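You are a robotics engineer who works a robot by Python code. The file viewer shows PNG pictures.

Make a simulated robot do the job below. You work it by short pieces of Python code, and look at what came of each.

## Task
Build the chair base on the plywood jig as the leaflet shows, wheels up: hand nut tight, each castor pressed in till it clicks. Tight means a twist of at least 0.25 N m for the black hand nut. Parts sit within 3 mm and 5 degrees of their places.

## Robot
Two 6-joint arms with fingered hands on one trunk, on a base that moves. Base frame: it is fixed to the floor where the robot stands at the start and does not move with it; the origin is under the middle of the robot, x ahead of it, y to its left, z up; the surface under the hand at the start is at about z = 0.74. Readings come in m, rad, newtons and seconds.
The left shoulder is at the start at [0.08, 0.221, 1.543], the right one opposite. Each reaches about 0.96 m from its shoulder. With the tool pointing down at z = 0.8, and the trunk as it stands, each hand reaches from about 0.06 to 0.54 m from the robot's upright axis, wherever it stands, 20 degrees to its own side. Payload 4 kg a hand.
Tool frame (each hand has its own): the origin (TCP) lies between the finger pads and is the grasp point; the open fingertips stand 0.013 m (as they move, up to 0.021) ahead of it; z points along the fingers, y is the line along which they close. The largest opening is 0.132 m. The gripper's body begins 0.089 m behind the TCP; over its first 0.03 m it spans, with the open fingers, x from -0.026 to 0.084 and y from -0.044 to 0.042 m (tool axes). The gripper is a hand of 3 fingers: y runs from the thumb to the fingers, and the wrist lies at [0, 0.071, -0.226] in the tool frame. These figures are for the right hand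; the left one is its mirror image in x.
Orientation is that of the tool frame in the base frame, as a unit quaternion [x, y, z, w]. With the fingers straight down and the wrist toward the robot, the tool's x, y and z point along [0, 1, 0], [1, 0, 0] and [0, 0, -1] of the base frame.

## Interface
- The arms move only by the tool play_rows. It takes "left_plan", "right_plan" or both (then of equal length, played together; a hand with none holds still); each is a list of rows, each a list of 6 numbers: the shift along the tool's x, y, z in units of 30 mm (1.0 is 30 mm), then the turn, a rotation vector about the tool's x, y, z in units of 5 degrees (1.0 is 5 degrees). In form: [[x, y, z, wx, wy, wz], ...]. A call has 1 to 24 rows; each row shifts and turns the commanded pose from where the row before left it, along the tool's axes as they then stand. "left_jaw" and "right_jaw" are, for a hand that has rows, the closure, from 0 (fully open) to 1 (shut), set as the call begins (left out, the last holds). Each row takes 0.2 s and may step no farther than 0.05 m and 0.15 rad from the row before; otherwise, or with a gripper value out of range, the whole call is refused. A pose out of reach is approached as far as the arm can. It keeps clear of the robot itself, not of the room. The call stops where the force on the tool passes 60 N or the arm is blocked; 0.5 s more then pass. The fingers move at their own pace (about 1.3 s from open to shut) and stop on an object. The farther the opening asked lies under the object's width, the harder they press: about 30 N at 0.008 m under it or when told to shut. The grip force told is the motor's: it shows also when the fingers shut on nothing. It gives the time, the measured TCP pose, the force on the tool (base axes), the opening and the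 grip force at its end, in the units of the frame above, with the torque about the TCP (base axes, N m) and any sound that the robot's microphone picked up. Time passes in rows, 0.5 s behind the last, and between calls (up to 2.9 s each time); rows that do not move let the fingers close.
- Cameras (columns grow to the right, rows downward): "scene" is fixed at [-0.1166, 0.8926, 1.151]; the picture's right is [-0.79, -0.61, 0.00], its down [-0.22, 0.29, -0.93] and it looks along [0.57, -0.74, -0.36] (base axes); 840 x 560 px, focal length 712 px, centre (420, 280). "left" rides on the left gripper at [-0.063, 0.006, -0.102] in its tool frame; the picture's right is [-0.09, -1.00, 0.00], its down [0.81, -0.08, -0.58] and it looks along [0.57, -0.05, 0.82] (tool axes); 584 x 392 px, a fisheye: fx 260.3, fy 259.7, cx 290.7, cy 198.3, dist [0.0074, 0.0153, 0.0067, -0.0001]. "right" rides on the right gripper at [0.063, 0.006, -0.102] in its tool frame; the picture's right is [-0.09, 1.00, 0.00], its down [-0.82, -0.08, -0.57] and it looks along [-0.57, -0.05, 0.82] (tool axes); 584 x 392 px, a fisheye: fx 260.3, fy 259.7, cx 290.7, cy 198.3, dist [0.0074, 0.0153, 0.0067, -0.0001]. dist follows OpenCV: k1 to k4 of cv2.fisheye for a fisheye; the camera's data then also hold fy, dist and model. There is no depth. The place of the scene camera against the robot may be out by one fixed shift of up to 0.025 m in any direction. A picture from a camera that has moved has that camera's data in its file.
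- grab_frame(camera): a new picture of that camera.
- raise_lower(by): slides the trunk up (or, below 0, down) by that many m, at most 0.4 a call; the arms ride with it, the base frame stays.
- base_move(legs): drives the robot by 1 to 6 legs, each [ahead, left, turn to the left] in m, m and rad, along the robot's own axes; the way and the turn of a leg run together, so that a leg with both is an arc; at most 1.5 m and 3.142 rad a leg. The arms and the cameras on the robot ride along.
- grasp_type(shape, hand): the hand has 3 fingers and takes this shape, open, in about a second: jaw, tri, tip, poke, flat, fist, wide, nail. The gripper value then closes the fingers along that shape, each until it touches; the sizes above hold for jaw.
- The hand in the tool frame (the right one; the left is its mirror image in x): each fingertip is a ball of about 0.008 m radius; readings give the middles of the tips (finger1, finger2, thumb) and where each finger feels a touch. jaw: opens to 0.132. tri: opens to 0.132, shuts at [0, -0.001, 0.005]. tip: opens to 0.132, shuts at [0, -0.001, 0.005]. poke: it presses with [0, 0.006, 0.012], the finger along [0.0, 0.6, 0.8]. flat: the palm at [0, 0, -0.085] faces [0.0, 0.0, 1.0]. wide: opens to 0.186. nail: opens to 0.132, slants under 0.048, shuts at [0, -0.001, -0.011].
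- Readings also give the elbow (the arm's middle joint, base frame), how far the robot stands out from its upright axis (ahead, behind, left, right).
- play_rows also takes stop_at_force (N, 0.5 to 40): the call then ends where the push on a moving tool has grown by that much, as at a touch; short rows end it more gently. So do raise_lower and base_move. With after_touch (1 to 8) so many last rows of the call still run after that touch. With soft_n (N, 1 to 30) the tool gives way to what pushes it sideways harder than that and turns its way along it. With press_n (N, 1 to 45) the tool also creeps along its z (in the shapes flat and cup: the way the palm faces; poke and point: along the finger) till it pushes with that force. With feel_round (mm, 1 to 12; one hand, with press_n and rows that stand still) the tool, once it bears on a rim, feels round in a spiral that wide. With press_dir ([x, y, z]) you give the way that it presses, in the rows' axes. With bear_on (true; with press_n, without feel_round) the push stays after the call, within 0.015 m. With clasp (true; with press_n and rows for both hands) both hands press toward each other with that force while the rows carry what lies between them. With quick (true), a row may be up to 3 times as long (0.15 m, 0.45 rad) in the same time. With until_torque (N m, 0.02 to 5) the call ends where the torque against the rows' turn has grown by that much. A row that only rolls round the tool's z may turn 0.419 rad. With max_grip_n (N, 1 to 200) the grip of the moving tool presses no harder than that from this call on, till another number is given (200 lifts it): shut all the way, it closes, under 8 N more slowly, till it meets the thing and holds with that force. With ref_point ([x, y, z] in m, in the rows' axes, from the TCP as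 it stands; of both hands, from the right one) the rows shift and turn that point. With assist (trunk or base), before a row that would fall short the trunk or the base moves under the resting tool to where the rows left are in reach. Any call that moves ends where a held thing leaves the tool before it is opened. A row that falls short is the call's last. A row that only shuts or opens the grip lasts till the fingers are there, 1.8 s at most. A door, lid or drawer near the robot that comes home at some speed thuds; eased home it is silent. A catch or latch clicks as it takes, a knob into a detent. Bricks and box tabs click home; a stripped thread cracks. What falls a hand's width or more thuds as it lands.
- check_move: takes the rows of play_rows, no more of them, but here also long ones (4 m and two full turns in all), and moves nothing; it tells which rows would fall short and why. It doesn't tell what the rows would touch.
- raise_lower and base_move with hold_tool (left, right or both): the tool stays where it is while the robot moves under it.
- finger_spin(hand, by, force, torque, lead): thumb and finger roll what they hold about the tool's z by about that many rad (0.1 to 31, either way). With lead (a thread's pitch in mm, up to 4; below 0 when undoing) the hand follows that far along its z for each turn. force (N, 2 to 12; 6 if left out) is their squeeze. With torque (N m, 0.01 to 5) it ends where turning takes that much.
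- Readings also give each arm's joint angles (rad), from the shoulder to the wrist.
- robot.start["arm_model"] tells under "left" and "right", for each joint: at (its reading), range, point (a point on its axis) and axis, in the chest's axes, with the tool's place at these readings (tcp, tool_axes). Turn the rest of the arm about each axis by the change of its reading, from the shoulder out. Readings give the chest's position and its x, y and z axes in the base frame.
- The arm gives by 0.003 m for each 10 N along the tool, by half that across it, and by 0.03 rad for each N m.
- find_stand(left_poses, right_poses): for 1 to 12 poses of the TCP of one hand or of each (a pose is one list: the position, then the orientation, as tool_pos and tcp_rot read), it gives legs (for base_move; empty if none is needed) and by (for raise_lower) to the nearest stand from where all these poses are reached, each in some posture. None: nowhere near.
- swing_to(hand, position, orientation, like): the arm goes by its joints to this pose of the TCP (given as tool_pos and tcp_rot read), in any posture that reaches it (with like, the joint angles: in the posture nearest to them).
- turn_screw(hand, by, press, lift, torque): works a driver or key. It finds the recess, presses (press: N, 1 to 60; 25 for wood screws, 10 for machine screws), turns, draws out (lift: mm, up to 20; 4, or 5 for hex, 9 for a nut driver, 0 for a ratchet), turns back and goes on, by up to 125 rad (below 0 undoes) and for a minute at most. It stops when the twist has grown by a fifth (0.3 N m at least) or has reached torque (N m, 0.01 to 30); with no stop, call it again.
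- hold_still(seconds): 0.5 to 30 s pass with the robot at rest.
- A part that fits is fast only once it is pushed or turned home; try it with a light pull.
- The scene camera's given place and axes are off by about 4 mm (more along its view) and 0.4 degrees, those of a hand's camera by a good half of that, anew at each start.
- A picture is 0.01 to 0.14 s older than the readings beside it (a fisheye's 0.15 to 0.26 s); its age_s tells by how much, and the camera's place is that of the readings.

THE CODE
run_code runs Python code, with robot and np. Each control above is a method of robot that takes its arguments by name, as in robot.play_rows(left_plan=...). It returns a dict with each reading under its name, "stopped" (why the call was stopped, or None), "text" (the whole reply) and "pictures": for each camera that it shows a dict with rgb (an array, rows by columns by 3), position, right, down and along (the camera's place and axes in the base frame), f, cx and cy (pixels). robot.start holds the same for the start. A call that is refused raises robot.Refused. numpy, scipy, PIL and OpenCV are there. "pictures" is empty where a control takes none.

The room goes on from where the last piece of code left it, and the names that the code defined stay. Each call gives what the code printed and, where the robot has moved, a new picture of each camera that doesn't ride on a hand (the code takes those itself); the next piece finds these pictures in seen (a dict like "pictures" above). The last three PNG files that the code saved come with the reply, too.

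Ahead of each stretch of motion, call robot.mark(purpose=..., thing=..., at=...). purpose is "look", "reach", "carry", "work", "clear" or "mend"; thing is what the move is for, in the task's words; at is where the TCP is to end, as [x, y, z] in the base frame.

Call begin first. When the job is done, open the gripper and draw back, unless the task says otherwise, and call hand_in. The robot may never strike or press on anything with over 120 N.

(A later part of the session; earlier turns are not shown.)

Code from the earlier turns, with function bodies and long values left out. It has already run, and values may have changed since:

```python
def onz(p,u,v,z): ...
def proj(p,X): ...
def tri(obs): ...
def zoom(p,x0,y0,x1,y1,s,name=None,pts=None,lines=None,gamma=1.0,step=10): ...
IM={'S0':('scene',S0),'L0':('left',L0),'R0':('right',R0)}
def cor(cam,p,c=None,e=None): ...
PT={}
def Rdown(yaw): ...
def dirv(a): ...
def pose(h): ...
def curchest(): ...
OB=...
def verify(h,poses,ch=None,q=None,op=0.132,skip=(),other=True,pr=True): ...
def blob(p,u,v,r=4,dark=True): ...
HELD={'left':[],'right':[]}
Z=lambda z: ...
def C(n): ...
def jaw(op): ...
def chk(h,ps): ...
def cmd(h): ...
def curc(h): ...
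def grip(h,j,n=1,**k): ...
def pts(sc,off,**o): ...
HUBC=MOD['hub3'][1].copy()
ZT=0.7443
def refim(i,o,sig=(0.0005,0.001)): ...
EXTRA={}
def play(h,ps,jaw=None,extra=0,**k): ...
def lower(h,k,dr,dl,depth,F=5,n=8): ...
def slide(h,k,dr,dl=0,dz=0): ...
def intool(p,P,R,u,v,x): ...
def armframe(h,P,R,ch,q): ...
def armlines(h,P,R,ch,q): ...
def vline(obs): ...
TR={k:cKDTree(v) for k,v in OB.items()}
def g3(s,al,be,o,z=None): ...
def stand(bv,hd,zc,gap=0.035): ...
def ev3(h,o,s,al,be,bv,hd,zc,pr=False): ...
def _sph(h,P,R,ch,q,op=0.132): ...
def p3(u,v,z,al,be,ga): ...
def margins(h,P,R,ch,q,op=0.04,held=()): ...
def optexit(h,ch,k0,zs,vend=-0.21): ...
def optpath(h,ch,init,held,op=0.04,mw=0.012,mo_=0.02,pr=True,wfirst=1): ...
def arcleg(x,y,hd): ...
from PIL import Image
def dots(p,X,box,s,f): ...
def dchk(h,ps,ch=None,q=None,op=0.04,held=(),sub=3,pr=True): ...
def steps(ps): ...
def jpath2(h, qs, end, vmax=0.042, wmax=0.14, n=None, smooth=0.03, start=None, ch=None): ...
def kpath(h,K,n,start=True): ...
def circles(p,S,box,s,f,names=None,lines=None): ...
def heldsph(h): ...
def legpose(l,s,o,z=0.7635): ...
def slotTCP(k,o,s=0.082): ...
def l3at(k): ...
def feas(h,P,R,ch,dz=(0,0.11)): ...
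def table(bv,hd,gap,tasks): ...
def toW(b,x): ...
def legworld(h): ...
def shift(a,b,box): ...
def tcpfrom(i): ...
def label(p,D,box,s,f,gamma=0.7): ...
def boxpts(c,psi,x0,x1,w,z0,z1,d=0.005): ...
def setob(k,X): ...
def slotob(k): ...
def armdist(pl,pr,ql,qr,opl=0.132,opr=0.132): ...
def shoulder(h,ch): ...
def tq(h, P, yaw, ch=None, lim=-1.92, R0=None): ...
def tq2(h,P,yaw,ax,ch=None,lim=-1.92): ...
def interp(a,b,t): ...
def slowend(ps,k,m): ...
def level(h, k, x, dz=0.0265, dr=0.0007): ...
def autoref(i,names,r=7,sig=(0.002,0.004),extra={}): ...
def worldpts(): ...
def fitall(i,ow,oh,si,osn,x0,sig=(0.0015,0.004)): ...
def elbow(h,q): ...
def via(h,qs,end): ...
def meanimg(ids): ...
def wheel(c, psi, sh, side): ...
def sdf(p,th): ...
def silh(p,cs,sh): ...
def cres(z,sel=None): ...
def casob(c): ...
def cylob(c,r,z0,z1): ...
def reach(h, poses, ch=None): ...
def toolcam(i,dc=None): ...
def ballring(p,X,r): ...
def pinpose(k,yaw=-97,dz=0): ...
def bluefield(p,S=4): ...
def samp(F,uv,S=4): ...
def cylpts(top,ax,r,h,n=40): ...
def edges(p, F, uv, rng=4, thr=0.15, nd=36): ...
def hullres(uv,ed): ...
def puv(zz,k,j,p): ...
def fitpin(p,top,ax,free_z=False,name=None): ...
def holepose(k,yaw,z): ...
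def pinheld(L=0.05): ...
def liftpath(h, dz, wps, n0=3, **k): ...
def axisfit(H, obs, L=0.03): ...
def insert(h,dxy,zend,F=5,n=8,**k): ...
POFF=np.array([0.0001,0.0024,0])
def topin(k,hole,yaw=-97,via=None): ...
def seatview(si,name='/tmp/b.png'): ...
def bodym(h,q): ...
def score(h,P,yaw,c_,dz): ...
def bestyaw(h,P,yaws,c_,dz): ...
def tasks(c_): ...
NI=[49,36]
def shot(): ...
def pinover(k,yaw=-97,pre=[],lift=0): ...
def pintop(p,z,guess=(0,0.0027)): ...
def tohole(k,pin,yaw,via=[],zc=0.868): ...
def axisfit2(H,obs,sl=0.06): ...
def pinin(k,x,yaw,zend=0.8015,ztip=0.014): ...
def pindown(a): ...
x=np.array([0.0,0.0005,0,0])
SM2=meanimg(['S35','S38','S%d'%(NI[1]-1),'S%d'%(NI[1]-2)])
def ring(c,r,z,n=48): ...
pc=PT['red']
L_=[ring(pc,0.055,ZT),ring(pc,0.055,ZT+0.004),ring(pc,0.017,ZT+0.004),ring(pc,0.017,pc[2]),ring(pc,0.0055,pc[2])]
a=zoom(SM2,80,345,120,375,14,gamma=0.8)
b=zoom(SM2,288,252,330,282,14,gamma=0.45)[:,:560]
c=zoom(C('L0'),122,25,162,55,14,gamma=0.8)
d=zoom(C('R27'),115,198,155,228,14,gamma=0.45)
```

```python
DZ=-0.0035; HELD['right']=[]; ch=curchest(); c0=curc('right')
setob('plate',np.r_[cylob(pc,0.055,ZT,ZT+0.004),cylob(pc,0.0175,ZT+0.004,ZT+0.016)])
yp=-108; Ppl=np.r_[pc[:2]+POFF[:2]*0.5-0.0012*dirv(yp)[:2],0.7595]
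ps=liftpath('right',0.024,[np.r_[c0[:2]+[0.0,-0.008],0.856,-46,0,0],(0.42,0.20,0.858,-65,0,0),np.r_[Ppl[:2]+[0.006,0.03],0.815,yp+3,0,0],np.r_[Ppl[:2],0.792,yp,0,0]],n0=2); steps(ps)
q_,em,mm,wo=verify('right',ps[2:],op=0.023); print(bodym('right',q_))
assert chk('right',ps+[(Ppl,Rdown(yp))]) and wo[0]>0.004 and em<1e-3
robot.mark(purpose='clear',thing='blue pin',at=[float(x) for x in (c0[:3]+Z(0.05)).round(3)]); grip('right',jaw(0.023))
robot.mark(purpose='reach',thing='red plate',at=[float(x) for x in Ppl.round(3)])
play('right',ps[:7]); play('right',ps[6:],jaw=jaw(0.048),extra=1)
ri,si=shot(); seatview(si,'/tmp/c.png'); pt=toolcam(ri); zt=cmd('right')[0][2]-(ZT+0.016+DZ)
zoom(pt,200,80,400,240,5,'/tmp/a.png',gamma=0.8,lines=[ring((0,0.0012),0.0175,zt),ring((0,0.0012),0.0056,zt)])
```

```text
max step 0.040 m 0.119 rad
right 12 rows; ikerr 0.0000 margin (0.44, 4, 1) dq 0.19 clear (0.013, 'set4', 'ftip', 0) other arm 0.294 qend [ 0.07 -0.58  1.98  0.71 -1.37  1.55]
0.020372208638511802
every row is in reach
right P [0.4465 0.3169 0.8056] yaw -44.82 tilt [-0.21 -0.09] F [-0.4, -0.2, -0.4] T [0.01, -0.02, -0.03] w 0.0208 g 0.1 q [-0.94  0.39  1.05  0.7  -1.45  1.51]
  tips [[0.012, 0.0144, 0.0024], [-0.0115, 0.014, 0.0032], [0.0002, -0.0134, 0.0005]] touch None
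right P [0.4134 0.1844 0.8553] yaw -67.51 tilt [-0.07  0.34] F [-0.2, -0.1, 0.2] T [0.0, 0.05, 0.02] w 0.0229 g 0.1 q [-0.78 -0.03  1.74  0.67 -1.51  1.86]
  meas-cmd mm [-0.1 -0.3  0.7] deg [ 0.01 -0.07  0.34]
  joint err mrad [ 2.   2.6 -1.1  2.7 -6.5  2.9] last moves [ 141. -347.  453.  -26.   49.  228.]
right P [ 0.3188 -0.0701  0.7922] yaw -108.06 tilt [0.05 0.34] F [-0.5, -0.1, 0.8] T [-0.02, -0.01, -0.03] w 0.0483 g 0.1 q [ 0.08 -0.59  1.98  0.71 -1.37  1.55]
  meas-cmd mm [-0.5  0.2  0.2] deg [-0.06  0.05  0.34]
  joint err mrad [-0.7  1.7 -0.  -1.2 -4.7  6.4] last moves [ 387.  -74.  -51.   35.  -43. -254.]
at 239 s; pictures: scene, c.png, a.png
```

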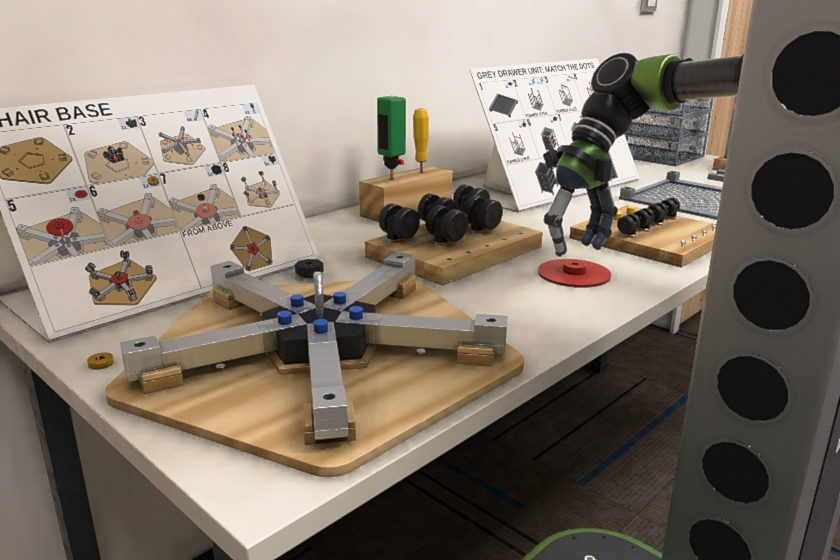

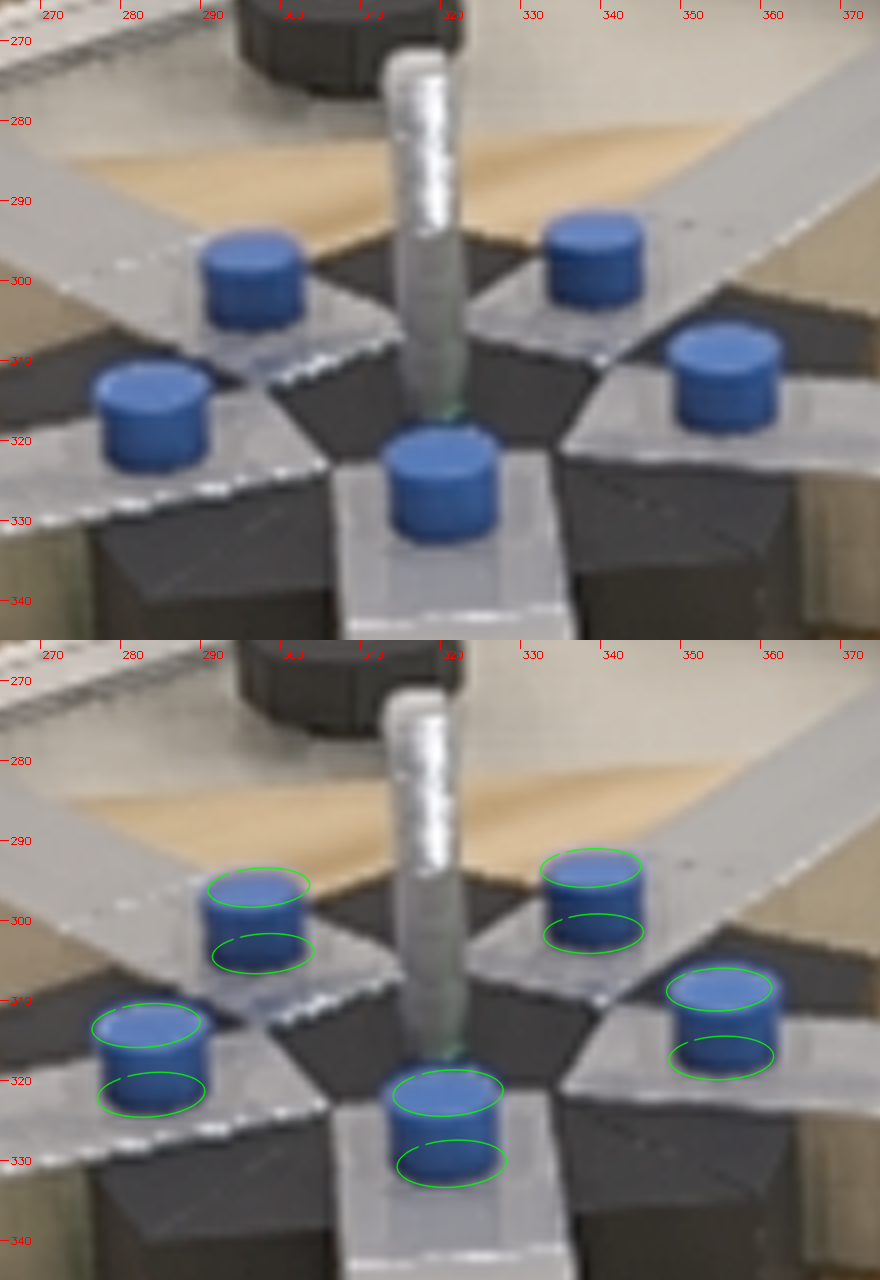

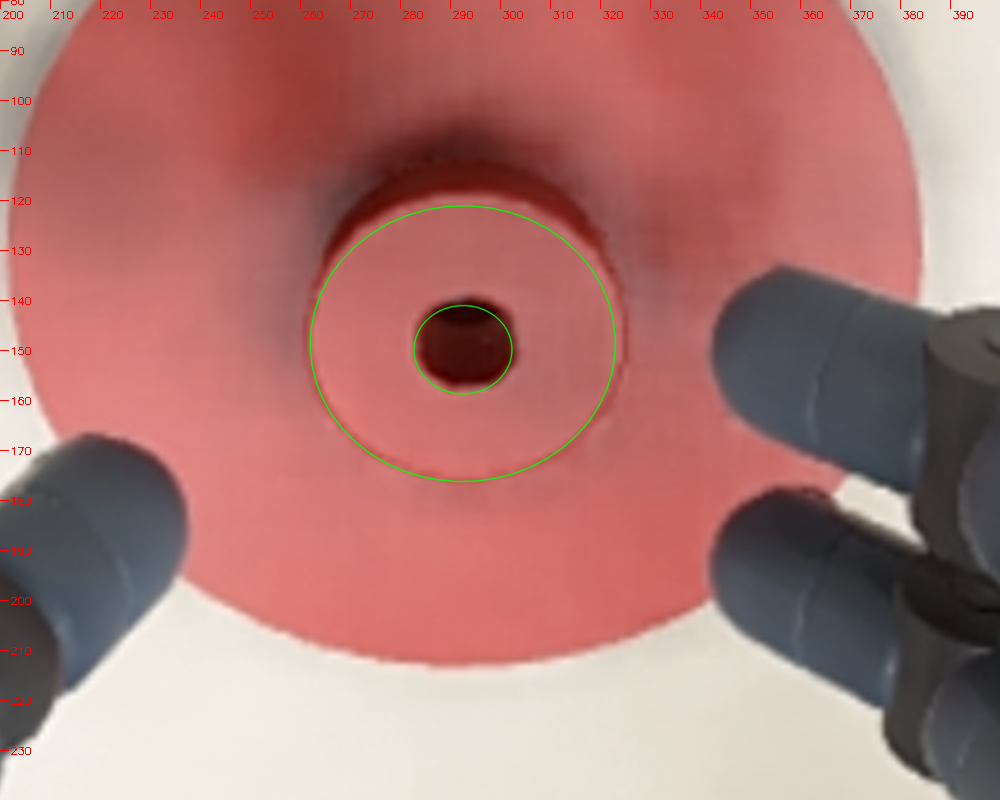

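```python
Pc,Rc_=cmd('right'); Pg=Pc+Rc_@np.array([0.0006,-0.0006,0]); 
ps=[cmd('right')]+[(np.r_[Pg[:2],z_],Rc_) for z_ in(0.786,0.776,0.768,0.764,0.761,0.7585,0.7565)]
r=play('right',ps,stop_at_force=2.5); print(r.get('right_touch'))
r=grip('right',1.0,max_grip_n=22)
ri,si=shot(); pt=toolcam(ri); zt=pose('right')[0][2]-(ZT+0.016+DZ)
zoom(pt,200,100,400,260,5,'/tmp/a.png',gamma=0.8,lines=[ring((0,0.0012),0.018,zt),ring((0,0.0012),0.0056,zt)])
zoom(C(si),520,210,630,295,9,'/tmp/b.png',gamma=0.8)
```

```text
STOPPED stopped in row 7 (right hand): the force on the tool changed by as much as was asked; the commanded pose now lies on the row's line, as far along as the tool got
  >> stopped in row 7 (right hand): the force on the tool changed by as much as was asked; the commanded pose now lies on the row's line, as far along as the tool got
right P [ 0.3196 -0.0696  0.7602] yaw -107.95 tilt [0.05 0.34] F [0.4, 0.1, 1.8] T [0.01, 0.0, -0.04] w 0.0486 g 0.0 q [ 0.07 -0.56  1.87  0.73 -1.3   1.5 ]
[None, None, [0.0028, -0.0356, 0.0144]]
right P [ 0.3196 -0.0697  0.7604] yaw -107.95 tilt [0.04 0.23] F [-0.6, -2.3, 0.4] T [0.05, -0.05, 0.03] w 0.0306 g 0.0 q [ 0.07 -0.56  1.87  0.73 -1.3   1.5 ]
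  tips [[0.0126, 0.0229, 0.0051], [-0.0119, 0.0244, 0.005], [-0.0006, -0.025, 0.0047]] touch [[0.0074, 0.0194, 0.005], [-0.0067, 0.0185, 0.0053], [0.0016, -0.0266, 0.015]]
at 242 s; pictures: scene, a.png, b.png
```

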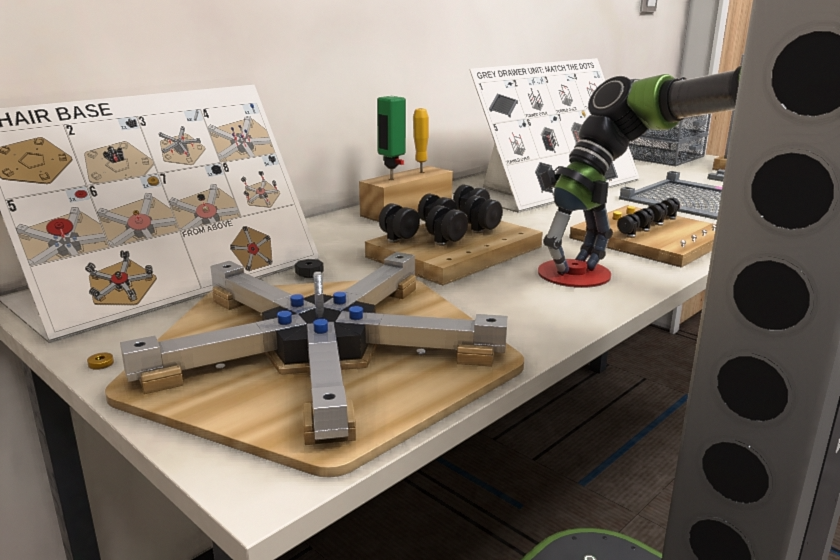

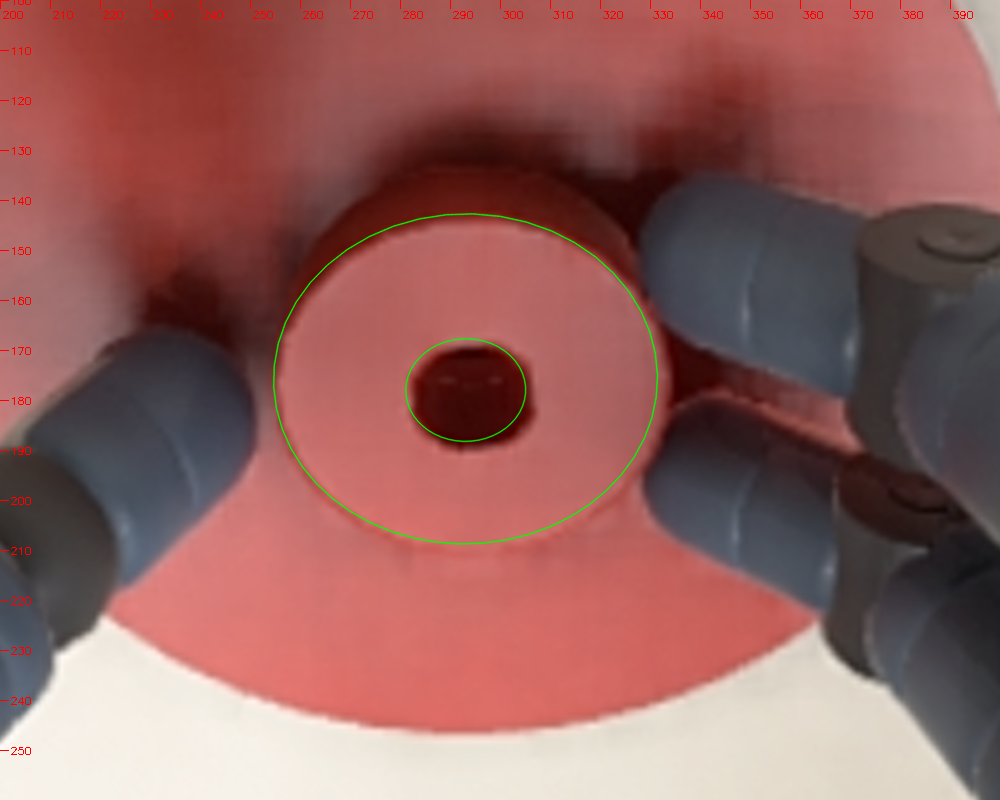

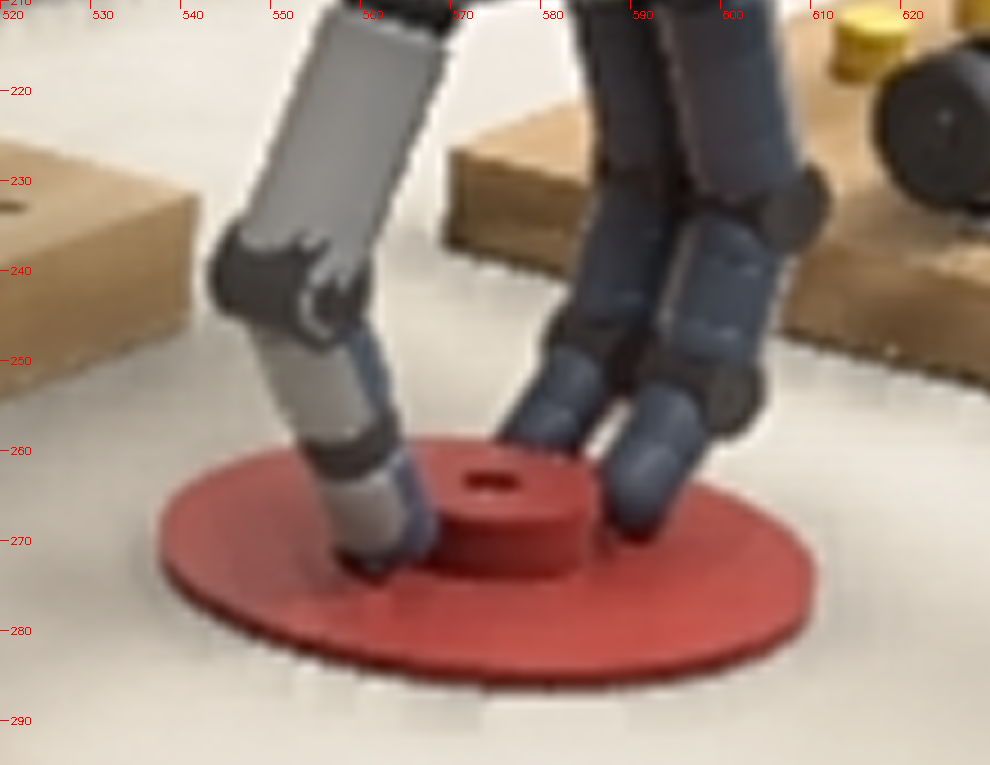

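```python
r=grip('right',1.0,n=2)
ri,si=shot(); pt=toolcam(ri); zt=pose('right')[0][2]-(ZT+0.016+DZ)
zoom(pt,200,100,400,260,5,'/tmp/a.png',gamma=0.8)
zoom(C(si),520,210,630,295,9,'/tmp/b.png',gamma=0.8)
```

```text
right P [ 0.3193 -0.0697  0.7598] yaw -107.95 tilt [-0.06  0.36] F [-0.4, 0.3, 0.4] T [-0.07, 0.02, 0.0] w 0.0286 g 21.7 q [ 0.07 -0.56  1.87  0.72 -1.3   1.5 ]
  tips [[0.0124, 0.0224, 0.0058], [-0.0117, 0.0222, 0.0058], [0.0008, -0.0206, 0.0041]] touch [[0.008, 0.0177, 0.0054], [-0.0079, 0.0179, 0.0061], [-0.0012, -0.0143, 0.0033]]
at 243 s; pictures: scene, a.png, b.png
```

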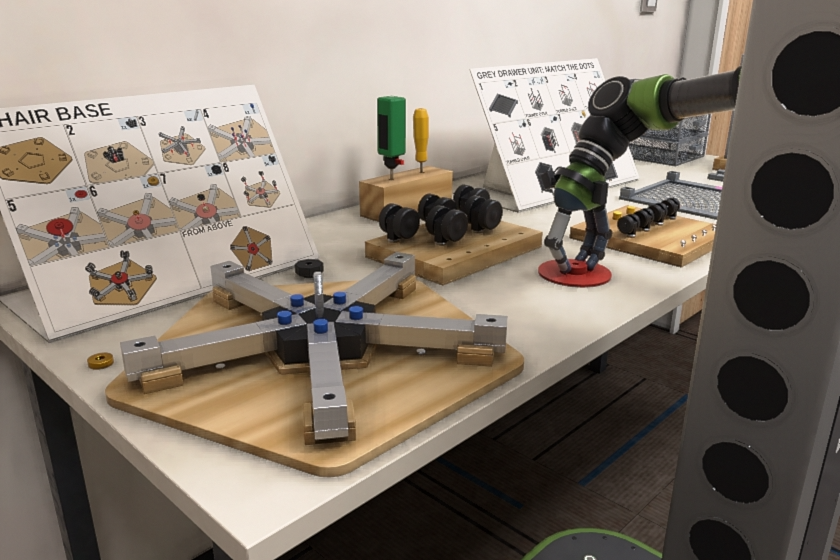

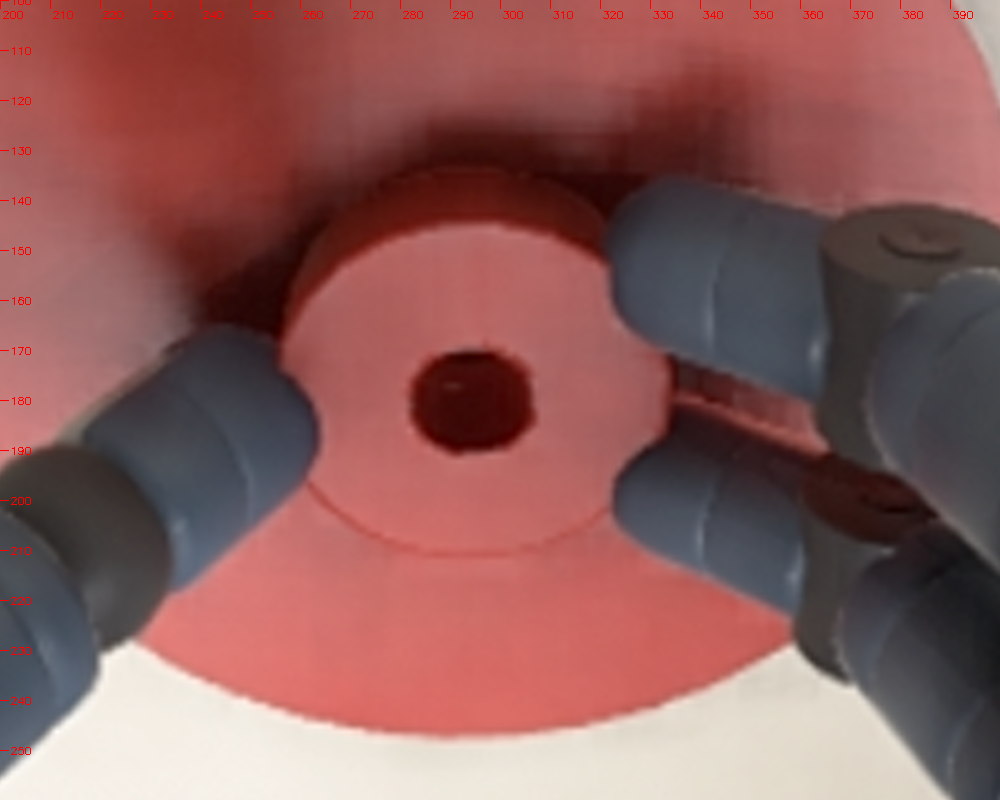

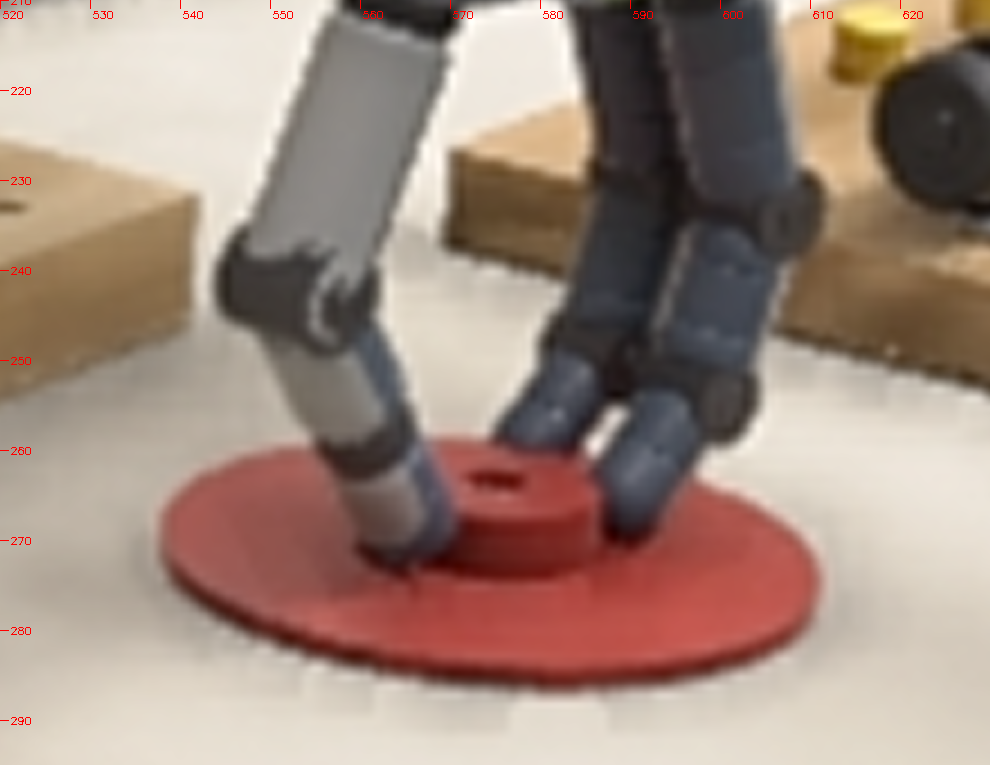

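```python
hp=blob(pt,294.2,180,16); BG=onz(pt,*hp,0.003); print(hp,BG)
STUD=np.array(PT['stud3']); print(STUD)
t=np.linspace(0,2*np.pi,16,endpoint=False); HELD['right']=[(BG+[r_*np.cos(a),r_*np.sin(a),0.012],0.005) for r_ in(0.052,0.035,0.015) for a in t]
OB.pop('plate'); TR.pop('plate'); c0=curc('right'); yh=-92
wh=np.r_[STUD[:2]+[0.0008,0.0018]-(Rdown(yh)@BG)[:2],0.894,yh,0,0]
ps=liftpath('right',0.035,[np.r_[c0[:2]+[0.005,0.02],0.845,c0[3],0,0],np.r_[0.40,0.24,0.897,-95,0,0],wh],n0=4,v=0.04); steps(ps)
q_,em,mm,wo=verify('right',ps[1:],op=0.029); assert chk('right',ps) and wo[0]>0.015
robot.mark(purpose='carry',thing='red plate',at=[float(wh[0].round(3)),float(wh[1].round(3)),0.822])
r=play('right',ps,extra=1); print(r.get('right_touch'))
ri,si=shot()
label(C(ri),{k:v for k,v in worldpts().items() if k[0] in 'SPs' or k in('nut','washer')},(0,0,584,392),2,'/tmp/a.png',0.8)
zoom(C(si),255,205,385,330,7.5,'/tmp/b.png',gamma=0.8)
```

```text
(np.float64(294.35), np.float64(180.25)) [-0.0008  0.0017  0.003 ]
[0.441  0.3574 0.849 ]
max step 0.038 m 0.028 rad
right 17 rows; ikerr 0.0000 margin (0.42, 2, 5) dq 0.19 clear (0.029, 'stud', 'held', 15) other arm 0.226 qend [-1.05  0.32  1.41  0.41 -1.16  2.48]
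every row is in reach
right P [0.4441 0.3614 0.8935] yaw -92.06 tilt [-0.34  0.01] F [-0.1, 0.4, -1.5] T [0.01, 0.01, 0.0] w 0.029 g 21.4 q [-1.05  0.31  1.43  0.4  -1.17  2.49]
  meas-cmd mm [ 1.4  0.6 -0.5] deg [-0.06 -0.34  0.01]
  joint err mrad [-0.1  6.6 -9.8 -4.2 -1.3  1.3] last moves [ -49.  198. -270.    2.   73.  -14.]
[[0.0087, 0.018, 0.0051], [-0.0082, 0.0174, 0.0049], [0.0001, -0.014, 0.0036]]
at 247 s; pictures: scene, a.png, b.png
```

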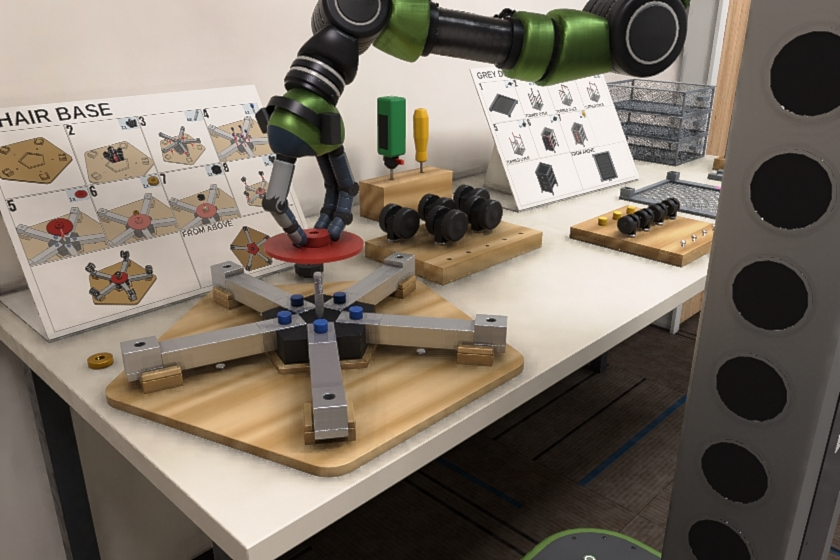

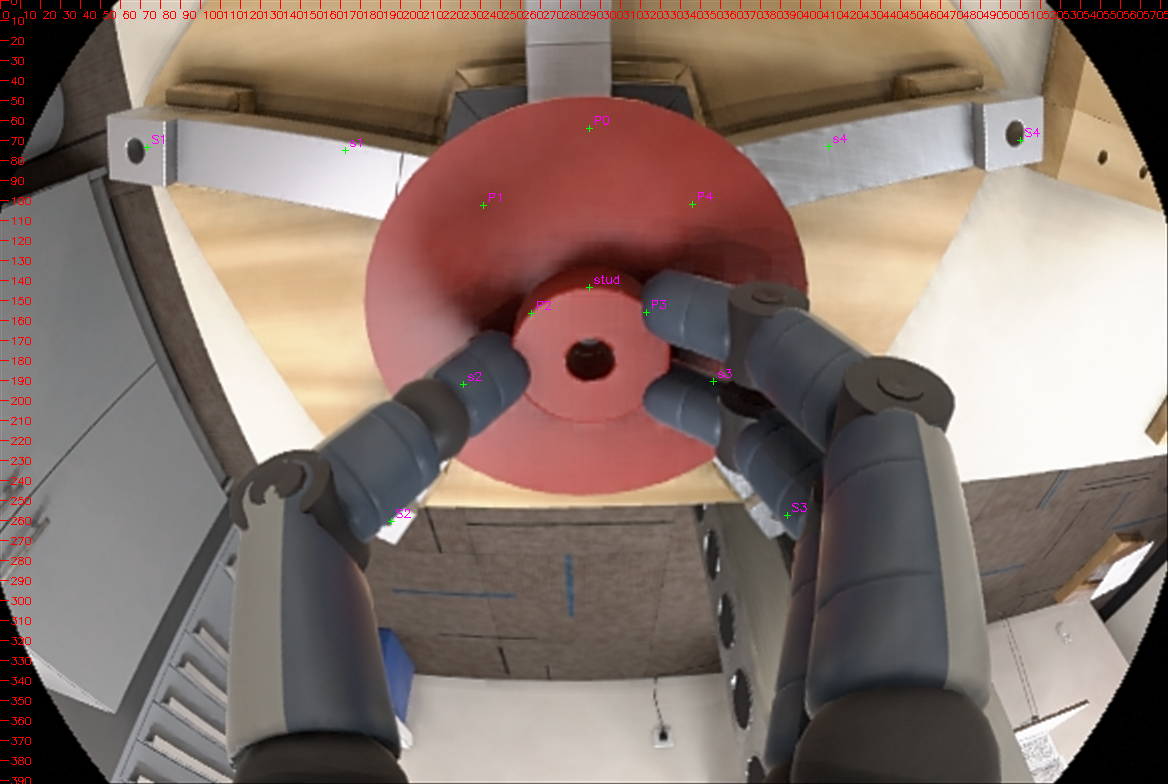

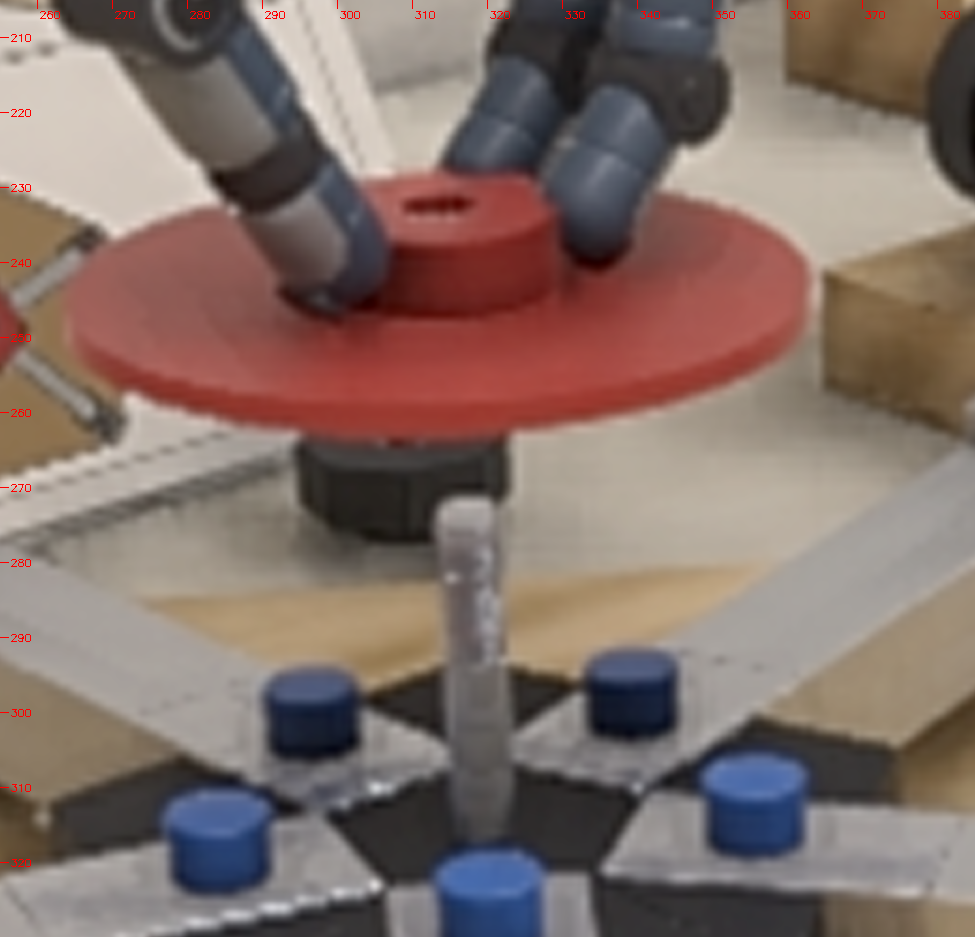

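```python
p=C(ri); s_=C(si)
label(p,worldpts(),(205,15,365,80),7,'/tmp/a.png',0.6)
zoom(s_,300,222,335,320,10,'/tmp/b.png',gamma=0.8,lines=[[np.r_[HUBC[:2],z_] for z_ in(0.795,0.9)]])
print(proj(s_,np.array([np.r_[HUBC[:2],0.849],STUD])))
print(list(IM.keys())[-30:])
```

```text
[[317.2705 271.6109]
 [316.6349 271.7504]]
['S38', 'R52', 'S39', 'R53', 'S40', 'R54', 'S41', 'R55', 'S42', 'Rt', 'R56', 'S43', 'R57', 'S44', 'R58', 'S45', 'R59', 'S46', 'R60', 'S47', 'R61', 'S48', 'R62', 'S49', 'R63', 'S50', 'R64', 'S51', 'R65', 'S52']
at 247 s; pictures: a.png, b.png
```

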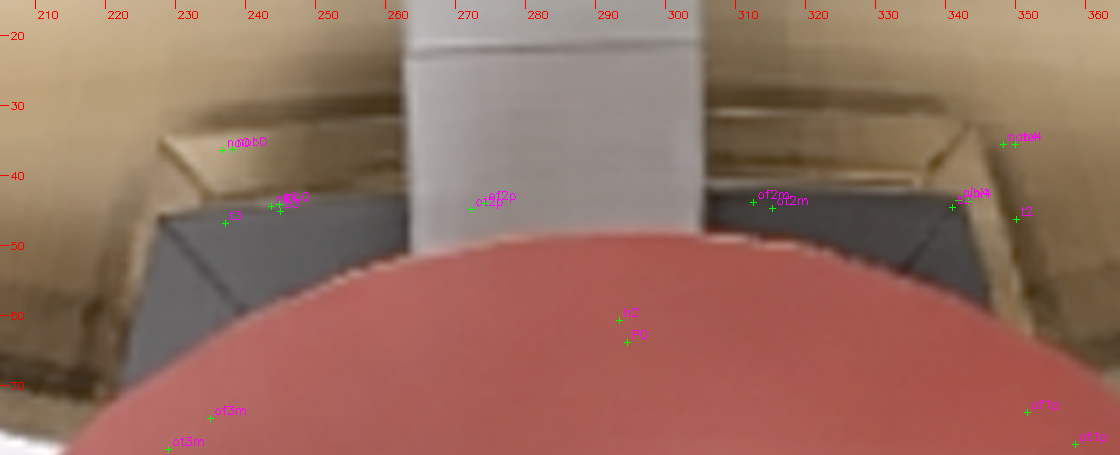

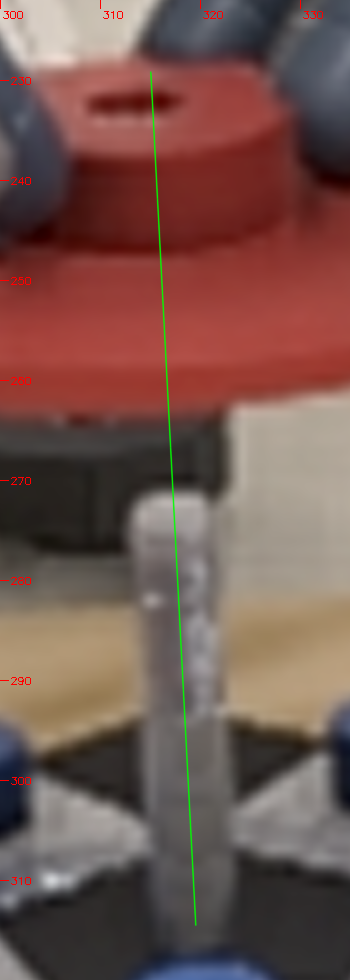

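```python
D=worldpts(); print({k:np.round(v,4).tolist() for k,v in D.items()})
label(C(ri),D,(0,0,584,392),2,'/tmp/a.png',gamma=0.8)
zoom(C(si),250,190,390,350,6,'/tmp/b.png',gamma=0.7)
```

```text
{'s0': [0.56, 0.3412, 0.7567], 'no0': [0.5124, 0.3953, 0.7628], 'ni0': [0.5042, 0.3908, 0.7628], 'nob0': [0.5124, 0.3953, 0.756], 'nib0': [0.5042, 0.3908, 0.756], 'cb0ip': [0.6087, 0.3586, 0.756], 'cm0ip': [0.6087, 0.3586, 0.7698], 'ct0ip': [0.6087, 0.3586, 0.7768], 'cr0ip': [0.6079, 0.3517, 0.7768], 'cb0im': [0.603, 0.3123, 0.756], 'cm0im': [0.603, 0.3123, 0.7698], 'ct0im': [0.603, 0.3123, 0.7768], 'cr0im': [0.6038, 0.3192, 0.7768], 'cb0op': [0.6464, 0.3539, 0.756], 'cm0op': [0.6464, 0.3539, 0.7698], 'ct0op': [0.6464, 0.3539, 0.7768], 'cr0op': [0.6456, 0.347, 0.7768], 'cb0om': [0.6407, 0.3076, 0.756], 'cm0om': [0.6407, 0.3076, 0.7698], 'ct0om': [0.6407, 0.3076, 0.7768], 'cr0om': [0.6415, 0.3145, 0.7768], 's1': [0.492, 0.4645, 0.7567], 'no1': [0.4258, 0.436, 0.7628], 'ni1': [0.4276, 0.4267, 0.7628], 'nob1': [0.4258, 0.436, 0.756], 'nib1': [0.4276, 0.4267, 0.756], 'cb1ip': [0.4904, 0.5162, 0.756], 'cm1ip': [0.4904, 0.5162, 0.7698], 'ct1ip': [0.4904, 0.5162, 0.7768], 'cr1ip': [0.4968, 0.5132, 0.7768], 'cb1im': [0.5328, 0.4964, 0.756], 'cm1im': [0.5328, 0.4964, 0.7698], 'ct1im': [0.5328, 0.4964, 0.7768], 'cr1im': [0.5264, 0.4994, 0.7768], 'cb1op': [0.5066, 0.5506, 0.756], 'cm1op': [0.5066, 0.5506, 0.7698], 'ct1op': [0.5066, 0.5506, 0.7768], 'cr1op': [0.5129, 0.5476, 0.7768], 'cb1om': [0.5489, 0.5308, 0.756], 'cm1om': [0.5489, 0.5308, 0.7698], 'ct1om': [0.5489, 0.5308, 0.7768], 'cr1om': [0.5425, 0.5338, 0.7768], 's2': [0.3537, 0.4379, 0.7567], 'no2': [0.3604, 0.3661, 0.7628], 'ni2': [0.3697, 0.3649, 0.7628], 'nob2': [0.3604, 0.3661, 0.756], 'nib2': [0.3697, 0.3649, 0.756], 'cb2ip':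 [0.304, 0.4524, 0.756], 'cm2ip': [0.304, 0.4524, 0.7698], 'ct2ip': [0.304, 0.4524, 0.7768], 'cr2ip': [0.3088, 0.4575, 0.7768], 'cb2im': [0.336, 0.4865, 0.756], 'cm2im': [0.336, 0.4865, 0.7698], 'ct2im': [0.336, 0.4865, 0.7768], 'cr2im': [0.3312, 0.4814, 0.7768], 'cb2op': [0.2763, 0.4784, 0.756], 'cm2op': [0.2763, 0.4784, 0.7698], 'ct2op': [0.2763, 0.4784, 0.7768], 'cr2op': [0.2811, 0.4835, 0.7768], 'cb2om': [0.3082, 0.5125, 0.756], 'cm2om': [0.3082, 0.5125, 0.7698], 'ct2om': [0.3082, 0.5125, 0.7768], 'cr2om': [0.3034, 0.5074, 0.7768], 's3': [0.3363, 0.2982, 0.7567], 'no3': [0.4066, 0.2823, 0.7628], 'ni3': [0.4106, 0.2908, 0.7628], 'nob3': [0.4066, 0.2823, 0.756], 'nib3': [0.4106, 0.2908, 0.756], 'cb3ip': [0.3071, 0.2554, 0.756], 'cm3ip': [0.3071, 0.2554, 0.7698], 'ct3ip': [0.3071, 0.2554, 0.7768], 'cr3ip': [0.3037, 0.2615, 0.7768], 'cb3im': [0.2845, 0.2963, 0.756], 'cm3im': [0.2845, 0.2963, 0.7698], 'ct3im': [0.2845, 0.2963, 0.7768], 'cr3im': [0.2879, 0.2902, 0.7768], 'cb3op': [0.2738, 0.237, 0.756], 'cm3op': [0.2738, 0.237, 0.7698], 'ct3op': [0.2738, 0.237, 0.7768], 'cr3op': [0.2704, 0.2432, 0.7768], 'cb3om': [0.2513, 0.278, 0.756], 'cm3om': [0.2513, 0.278, 0.7698], 'ct3om': [0.2513, 0.278, 0.7768], 'cr3om': [0.2546, 0.2718, 0.7768], 's4': [0.4638, 0.2384, 0.7567], 'no4': [0.5006, 0.3004, 0.7628], 'ni4': [0.4937, 0.3068, 0.7628], 'nob4': [0.5006, 0.3004, 0.756], 'nib4': [0.4937, 0.3068, 0.756], 'cb4ip': [0.4954, 0.1974, 0.756], 'cm4ip': [0.4954, 0.1974, 0.7698], 'ct4ip': [0.4954, 0.1974, 0.7768], 'cr4ip': [0.4885, 0.1961, 0.7768], 'cb4im': [0.4495, 0.1886, 0.756], 'cm4im': [0.4495, 0.1886, 0.7698], 'ct4im': [0.4495, 0.1886, 0.7768], 'cr4im': [0.4564, 0.1899, 0.7768], 'cb4op': [0.5026, 0.1601, 0.756], 'cm4op': [0.5026, 0.1601, 0.7698], 'ct4op': [0.5026, 0.1601, 0.7768],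 'cr4op': [0.4957, 0.1588, 0.7768], 'cb4om': [0.4567, 0.1513, 0.756], 'cm4om': [0.4567, 0.1513, 0.7698], 'ct4om': [0.4567, 0.1513, 0.7768], 'cr4om': [0.4636, 0.1526, 0.7768], 'b0': [0.3701, 0.3655, 0.756], 't0': [0.3701, 0.3655, 0.7934], 'ot0p': [0.3978, 0.315, 0.7934], 'of0p': [0.3978, 0.315, 0.7692], 'it0p': [0.4295, 0.3324, 0.7934], 'if0p': [0.4295, 0.3324, 0.7692], 'ot0m': [0.3827, 0.3426, 0.7934], 'of0m': [0.3827, 0.3426, 0.7692], 'it0m': [0.4144, 0.36, 0.7934], 'if0m': [0.4144, 0.36, 0.7692], 'h0': [0.4031, 0.3358, 0.7692], 'b1': [0.4104, 0.292, 0.756], 't1': [0.4104, 0.292, 0.7934], 'ot1p': [0.4671, 0.3028, 0.7934], 'of1p': [0.4671, 0.3028, 0.7692], 'it1p': [0.4603, 0.3383, 0.7934], 'if1p': [0.4603, 0.3383, 0.7692], 'ot1m': [0.4361, 0.2969, 0.7934], 'of1m': [0.4361, 0.2969, 0.7692], 'it1m': [0.4293, 0.3325, 0.7934], 'if1m': [0.4293, 0.3325, 0.7692], 'h1': [0.4488, 0.3142, 0.7692], 'b2': [0.4927, 0.3077, 0.756], 't2': [0.4927, 0.3077, 0.7934], 'ot2p': [0.5, 0.3649, 0.7934], 'of2p': [0.5, 0.3649, 0.7692], 'it2p': [0.4641, 0.3694, 0.7934], 'if2p': [0.4641, 0.3694, 0.7692], 'ot2m': [0.496, 0.3337, 0.7934], 'of2m': [0.496, 0.3337, 0.7692], 'it2m': [0.4601, 0.3382, 0.7934], 'if2m': [0.4601, 0.3382, 0.7692], 'h2': [0.4835, 0.3511, 0.7692], 'b3': [0.5033, 0.3908, 0.756], 't3': [0.5033, 0.3908, 0.7934], 'ot3p': [0.4511, 0.4154, 0.7934], 'of3p': [0.4511, 0.4154, 0.7692], 'it3p': [0.4357, 0.3827, 0.7934], 'if3p': [0.4357, 0.3827, 0.7692], 'ot3m': [0.4796, 0.402, 0.7934], 'of3m': [0.4796, 0.402, 0.7692], 'it3m': [0.4642, 0.3693, 0.7934], 'if3m': [0.4642, 0.3693, 0.7692], 'h3': [0.4591, 0.3955, 0.7692], 'b4': [0.4275, 0.4266, 0.756], 't4': [0.4275, 0.4266, 0.7934], 'ot4p': [0.388, 0.3845, 0.7934], 'of4p': [0.388, 0.3845, 0.7692], 'it4p': [0.4143, 0.3598, 0.7934], 'if4p': [0.4143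, 0.3598, 0.7692], 'ot4m': [0.4096, 0.4075, 0.7934], 'of4m': [0.4096, 0.4075, 0.7692], 'it4m': [0.4359, 0.3827, 0.7934], 'if4m': [0.4359, 0.3827, 0.7692], 'h4': [0.4094, 0.386, 0.7692], 'c': [0.4408, 0.3565, 0.7934], 'stud': [0.441, 0.3574, 0.849], 'nut': [0.6377, 0.1832, 0.764], 'washer': [0.626, 0.5313, 0.7515], 'P0': [0.4833, 0.3507, 0.7949], 'S0': [0.6394, 0.3318, 0.8027], 'P2': [0.4091, 0.3856, 0.7949], 'S2': [0.2941, 0.4929, 0.8027], 'P4': [0.4489, 0.3144, 0.7949], 'S4': [0.4782, 0.16, 0.8027], 'P1': [0.4592, 0.3957, 0.7949], 'S1': [0.5261, 0.538, 0.8027], 'plate': [0.3189, -0.0726, 0.7607], 'P3': [0.403, 0.3363, 0.7949], 'S3': [0.2653, 0.2605, 0.8027]}
at 247 s; pictures: a.png, b.png
```

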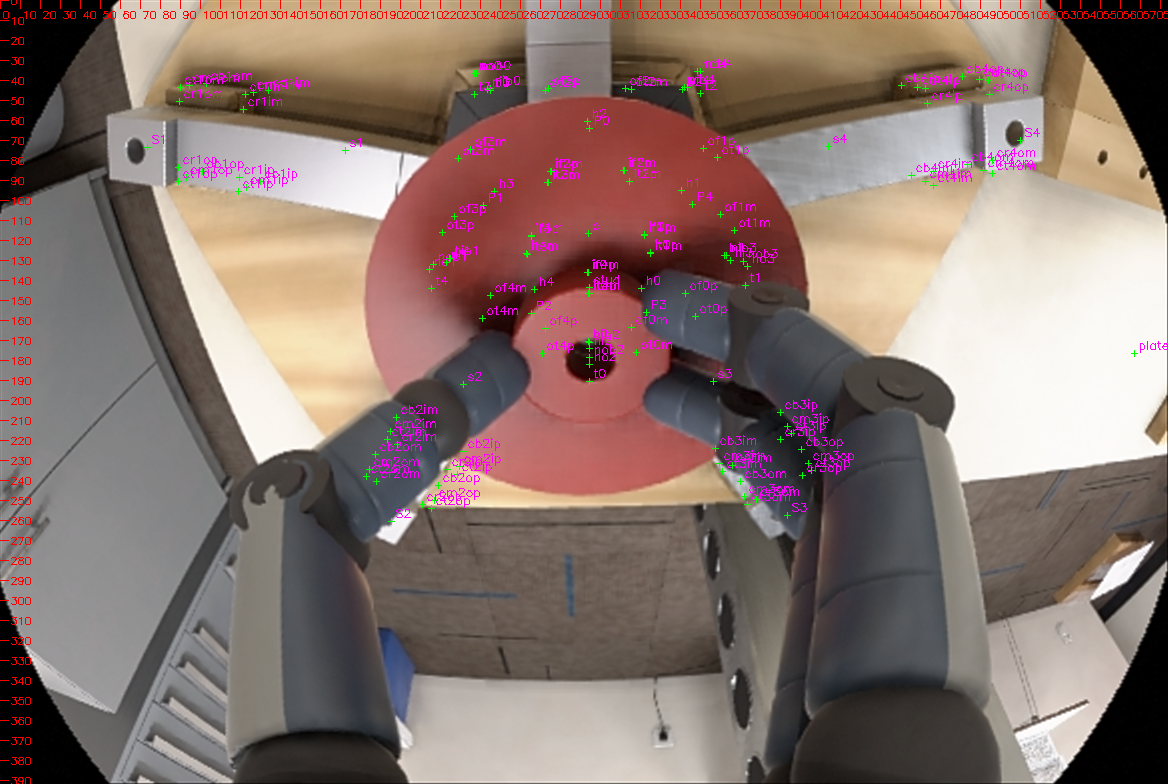

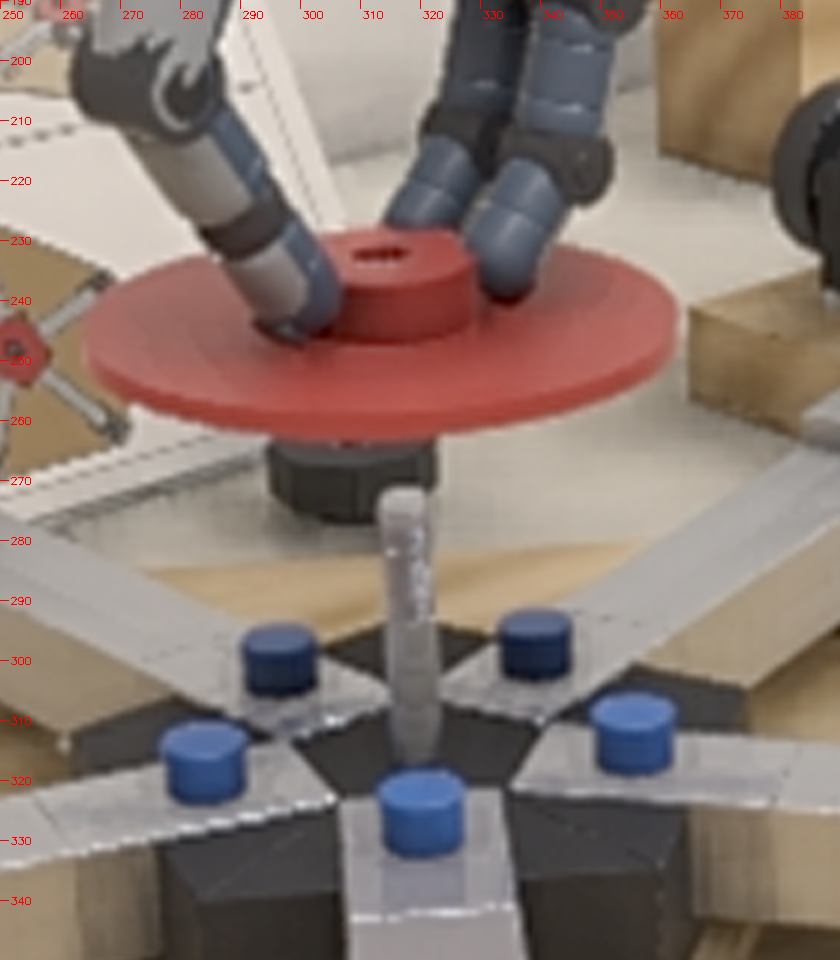

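```python
p=C(ri)
o=pts(7,(205,15),t3=(160,216),no0=(160,136),t2=(960,195),no4=(972,125))
o['S1']=blob(p,67.5,75.5,r=9); o['S4']=blob(p,507.5,66.5,r=9)
print(o)
refim(ri,o,sig=(0.002,0.004))
hp=blob(C(ri),295,180,r=18); sp=blob(C(si),313.3,232.3,r=6); print(hp,sp)
print(tri([(C(ri),*hp),(C(si),*sp)]))
print(proj(C(si),np.array([[0.4408,0.3565,0.849],[0.4408,0.3565,0.894]])))
P,R=pose('right'); print(P+R@BG)
```

```text
{'t3': (227.85714285714286, 45.85714285714286), 'no0': (227.85714285714286, 34.42857142857143), 't2': (342.1428571428571, 42.85714285714286), 'no4': (343.8571428571429, 32.85714285714286), 'S1': (np.float64(67.7), np.float64(75.4)), 'S4': (np.float64(507.19), np.float64(66.64))}
R65 [ 6.4 -0.3  2.2 -3.1 -2.7  4.1] [ 0.2 -0.1  0.8  0.8  0.2  0.5 -0.8 -0.1 -0.6 -0.8  0.  -0.3]
(np.float64(294.99), np.float64(180.06)) (np.float64(314.61), np.float64(230.47))
(array([0.444 , 0.3525, 0.8973]), [0.0013, 0.0013])
[[317.2821 271.6046]
 [315.3129 234.2219]]
[0.4432 0.3597 0.8905]
at 247 s; pictures: none, as the robot has not moved
```

```python
X,res=tri([(C(ri),*hp),(C(si),313.3,232.3)]); print(X.round(4),res)
print('cam raw',IM[ri][1]['position'],'cor',C(ri)['position'], 'default',cor(*IM[ri],None,None)['position'])
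for z in (0.892,0.894,0.896,0.898): print(z,onz(C(ri),*hp,z).round(4),onz(C(si),313.3,232.3,z).round(4))
# hole in the tool frame
print(onz(toolcam(ri),*hp,0.003), onz(toolcam(ri),*hp,0.0))
H=np.array([0.4408,0.3565,0.849])
a=zoom(C(ri),160,20,430,260,4,gamma=0.8,lines=[ring(H,0.0056,0.8945),ring(H,0.0165,0.8945),ring(H,0.056,0.8835)]); Image.fromarray(a).save('/tmp/a.png')
b=zoom(C(si),255,215,375,325,8,gamma=0.7,lines=[ring(H,0.0056,0.8945),ring(H,0.0165,0.8945),ring(H,0.056,0.8835),ring(H,0.005,0.849),ring(H,0.005,0.80)]); Image.fromarray(b).save('/tmp/b.png')
```

```text
[0.4439 0.3534 0.8958] [0.0023, 0.0023]
cam raw [0.506  0.3522 0.9963] cor [0.502  0.3458 0.9941] default [0.5039 0.352  0.996 ]
0.892 [0.4397 0.3519 0.892 ] [0.4521 0.3486 0.892 ]
0.894 [0.441  0.3518 0.894 ] [0.4476 0.3529 0.894 ]
0.896 [0.4422 0.3517 0.896 ] [0.4431 0.3572 0.896 ]
0.898 [0.4434 0.3516 0.898 ] [0.4386 0.3616 0.898 ]
[-0.0008  0.002   0.003 ] [0.0011 0.0021 0.    ]
at 247 s; pictures: a.png, b.png
```

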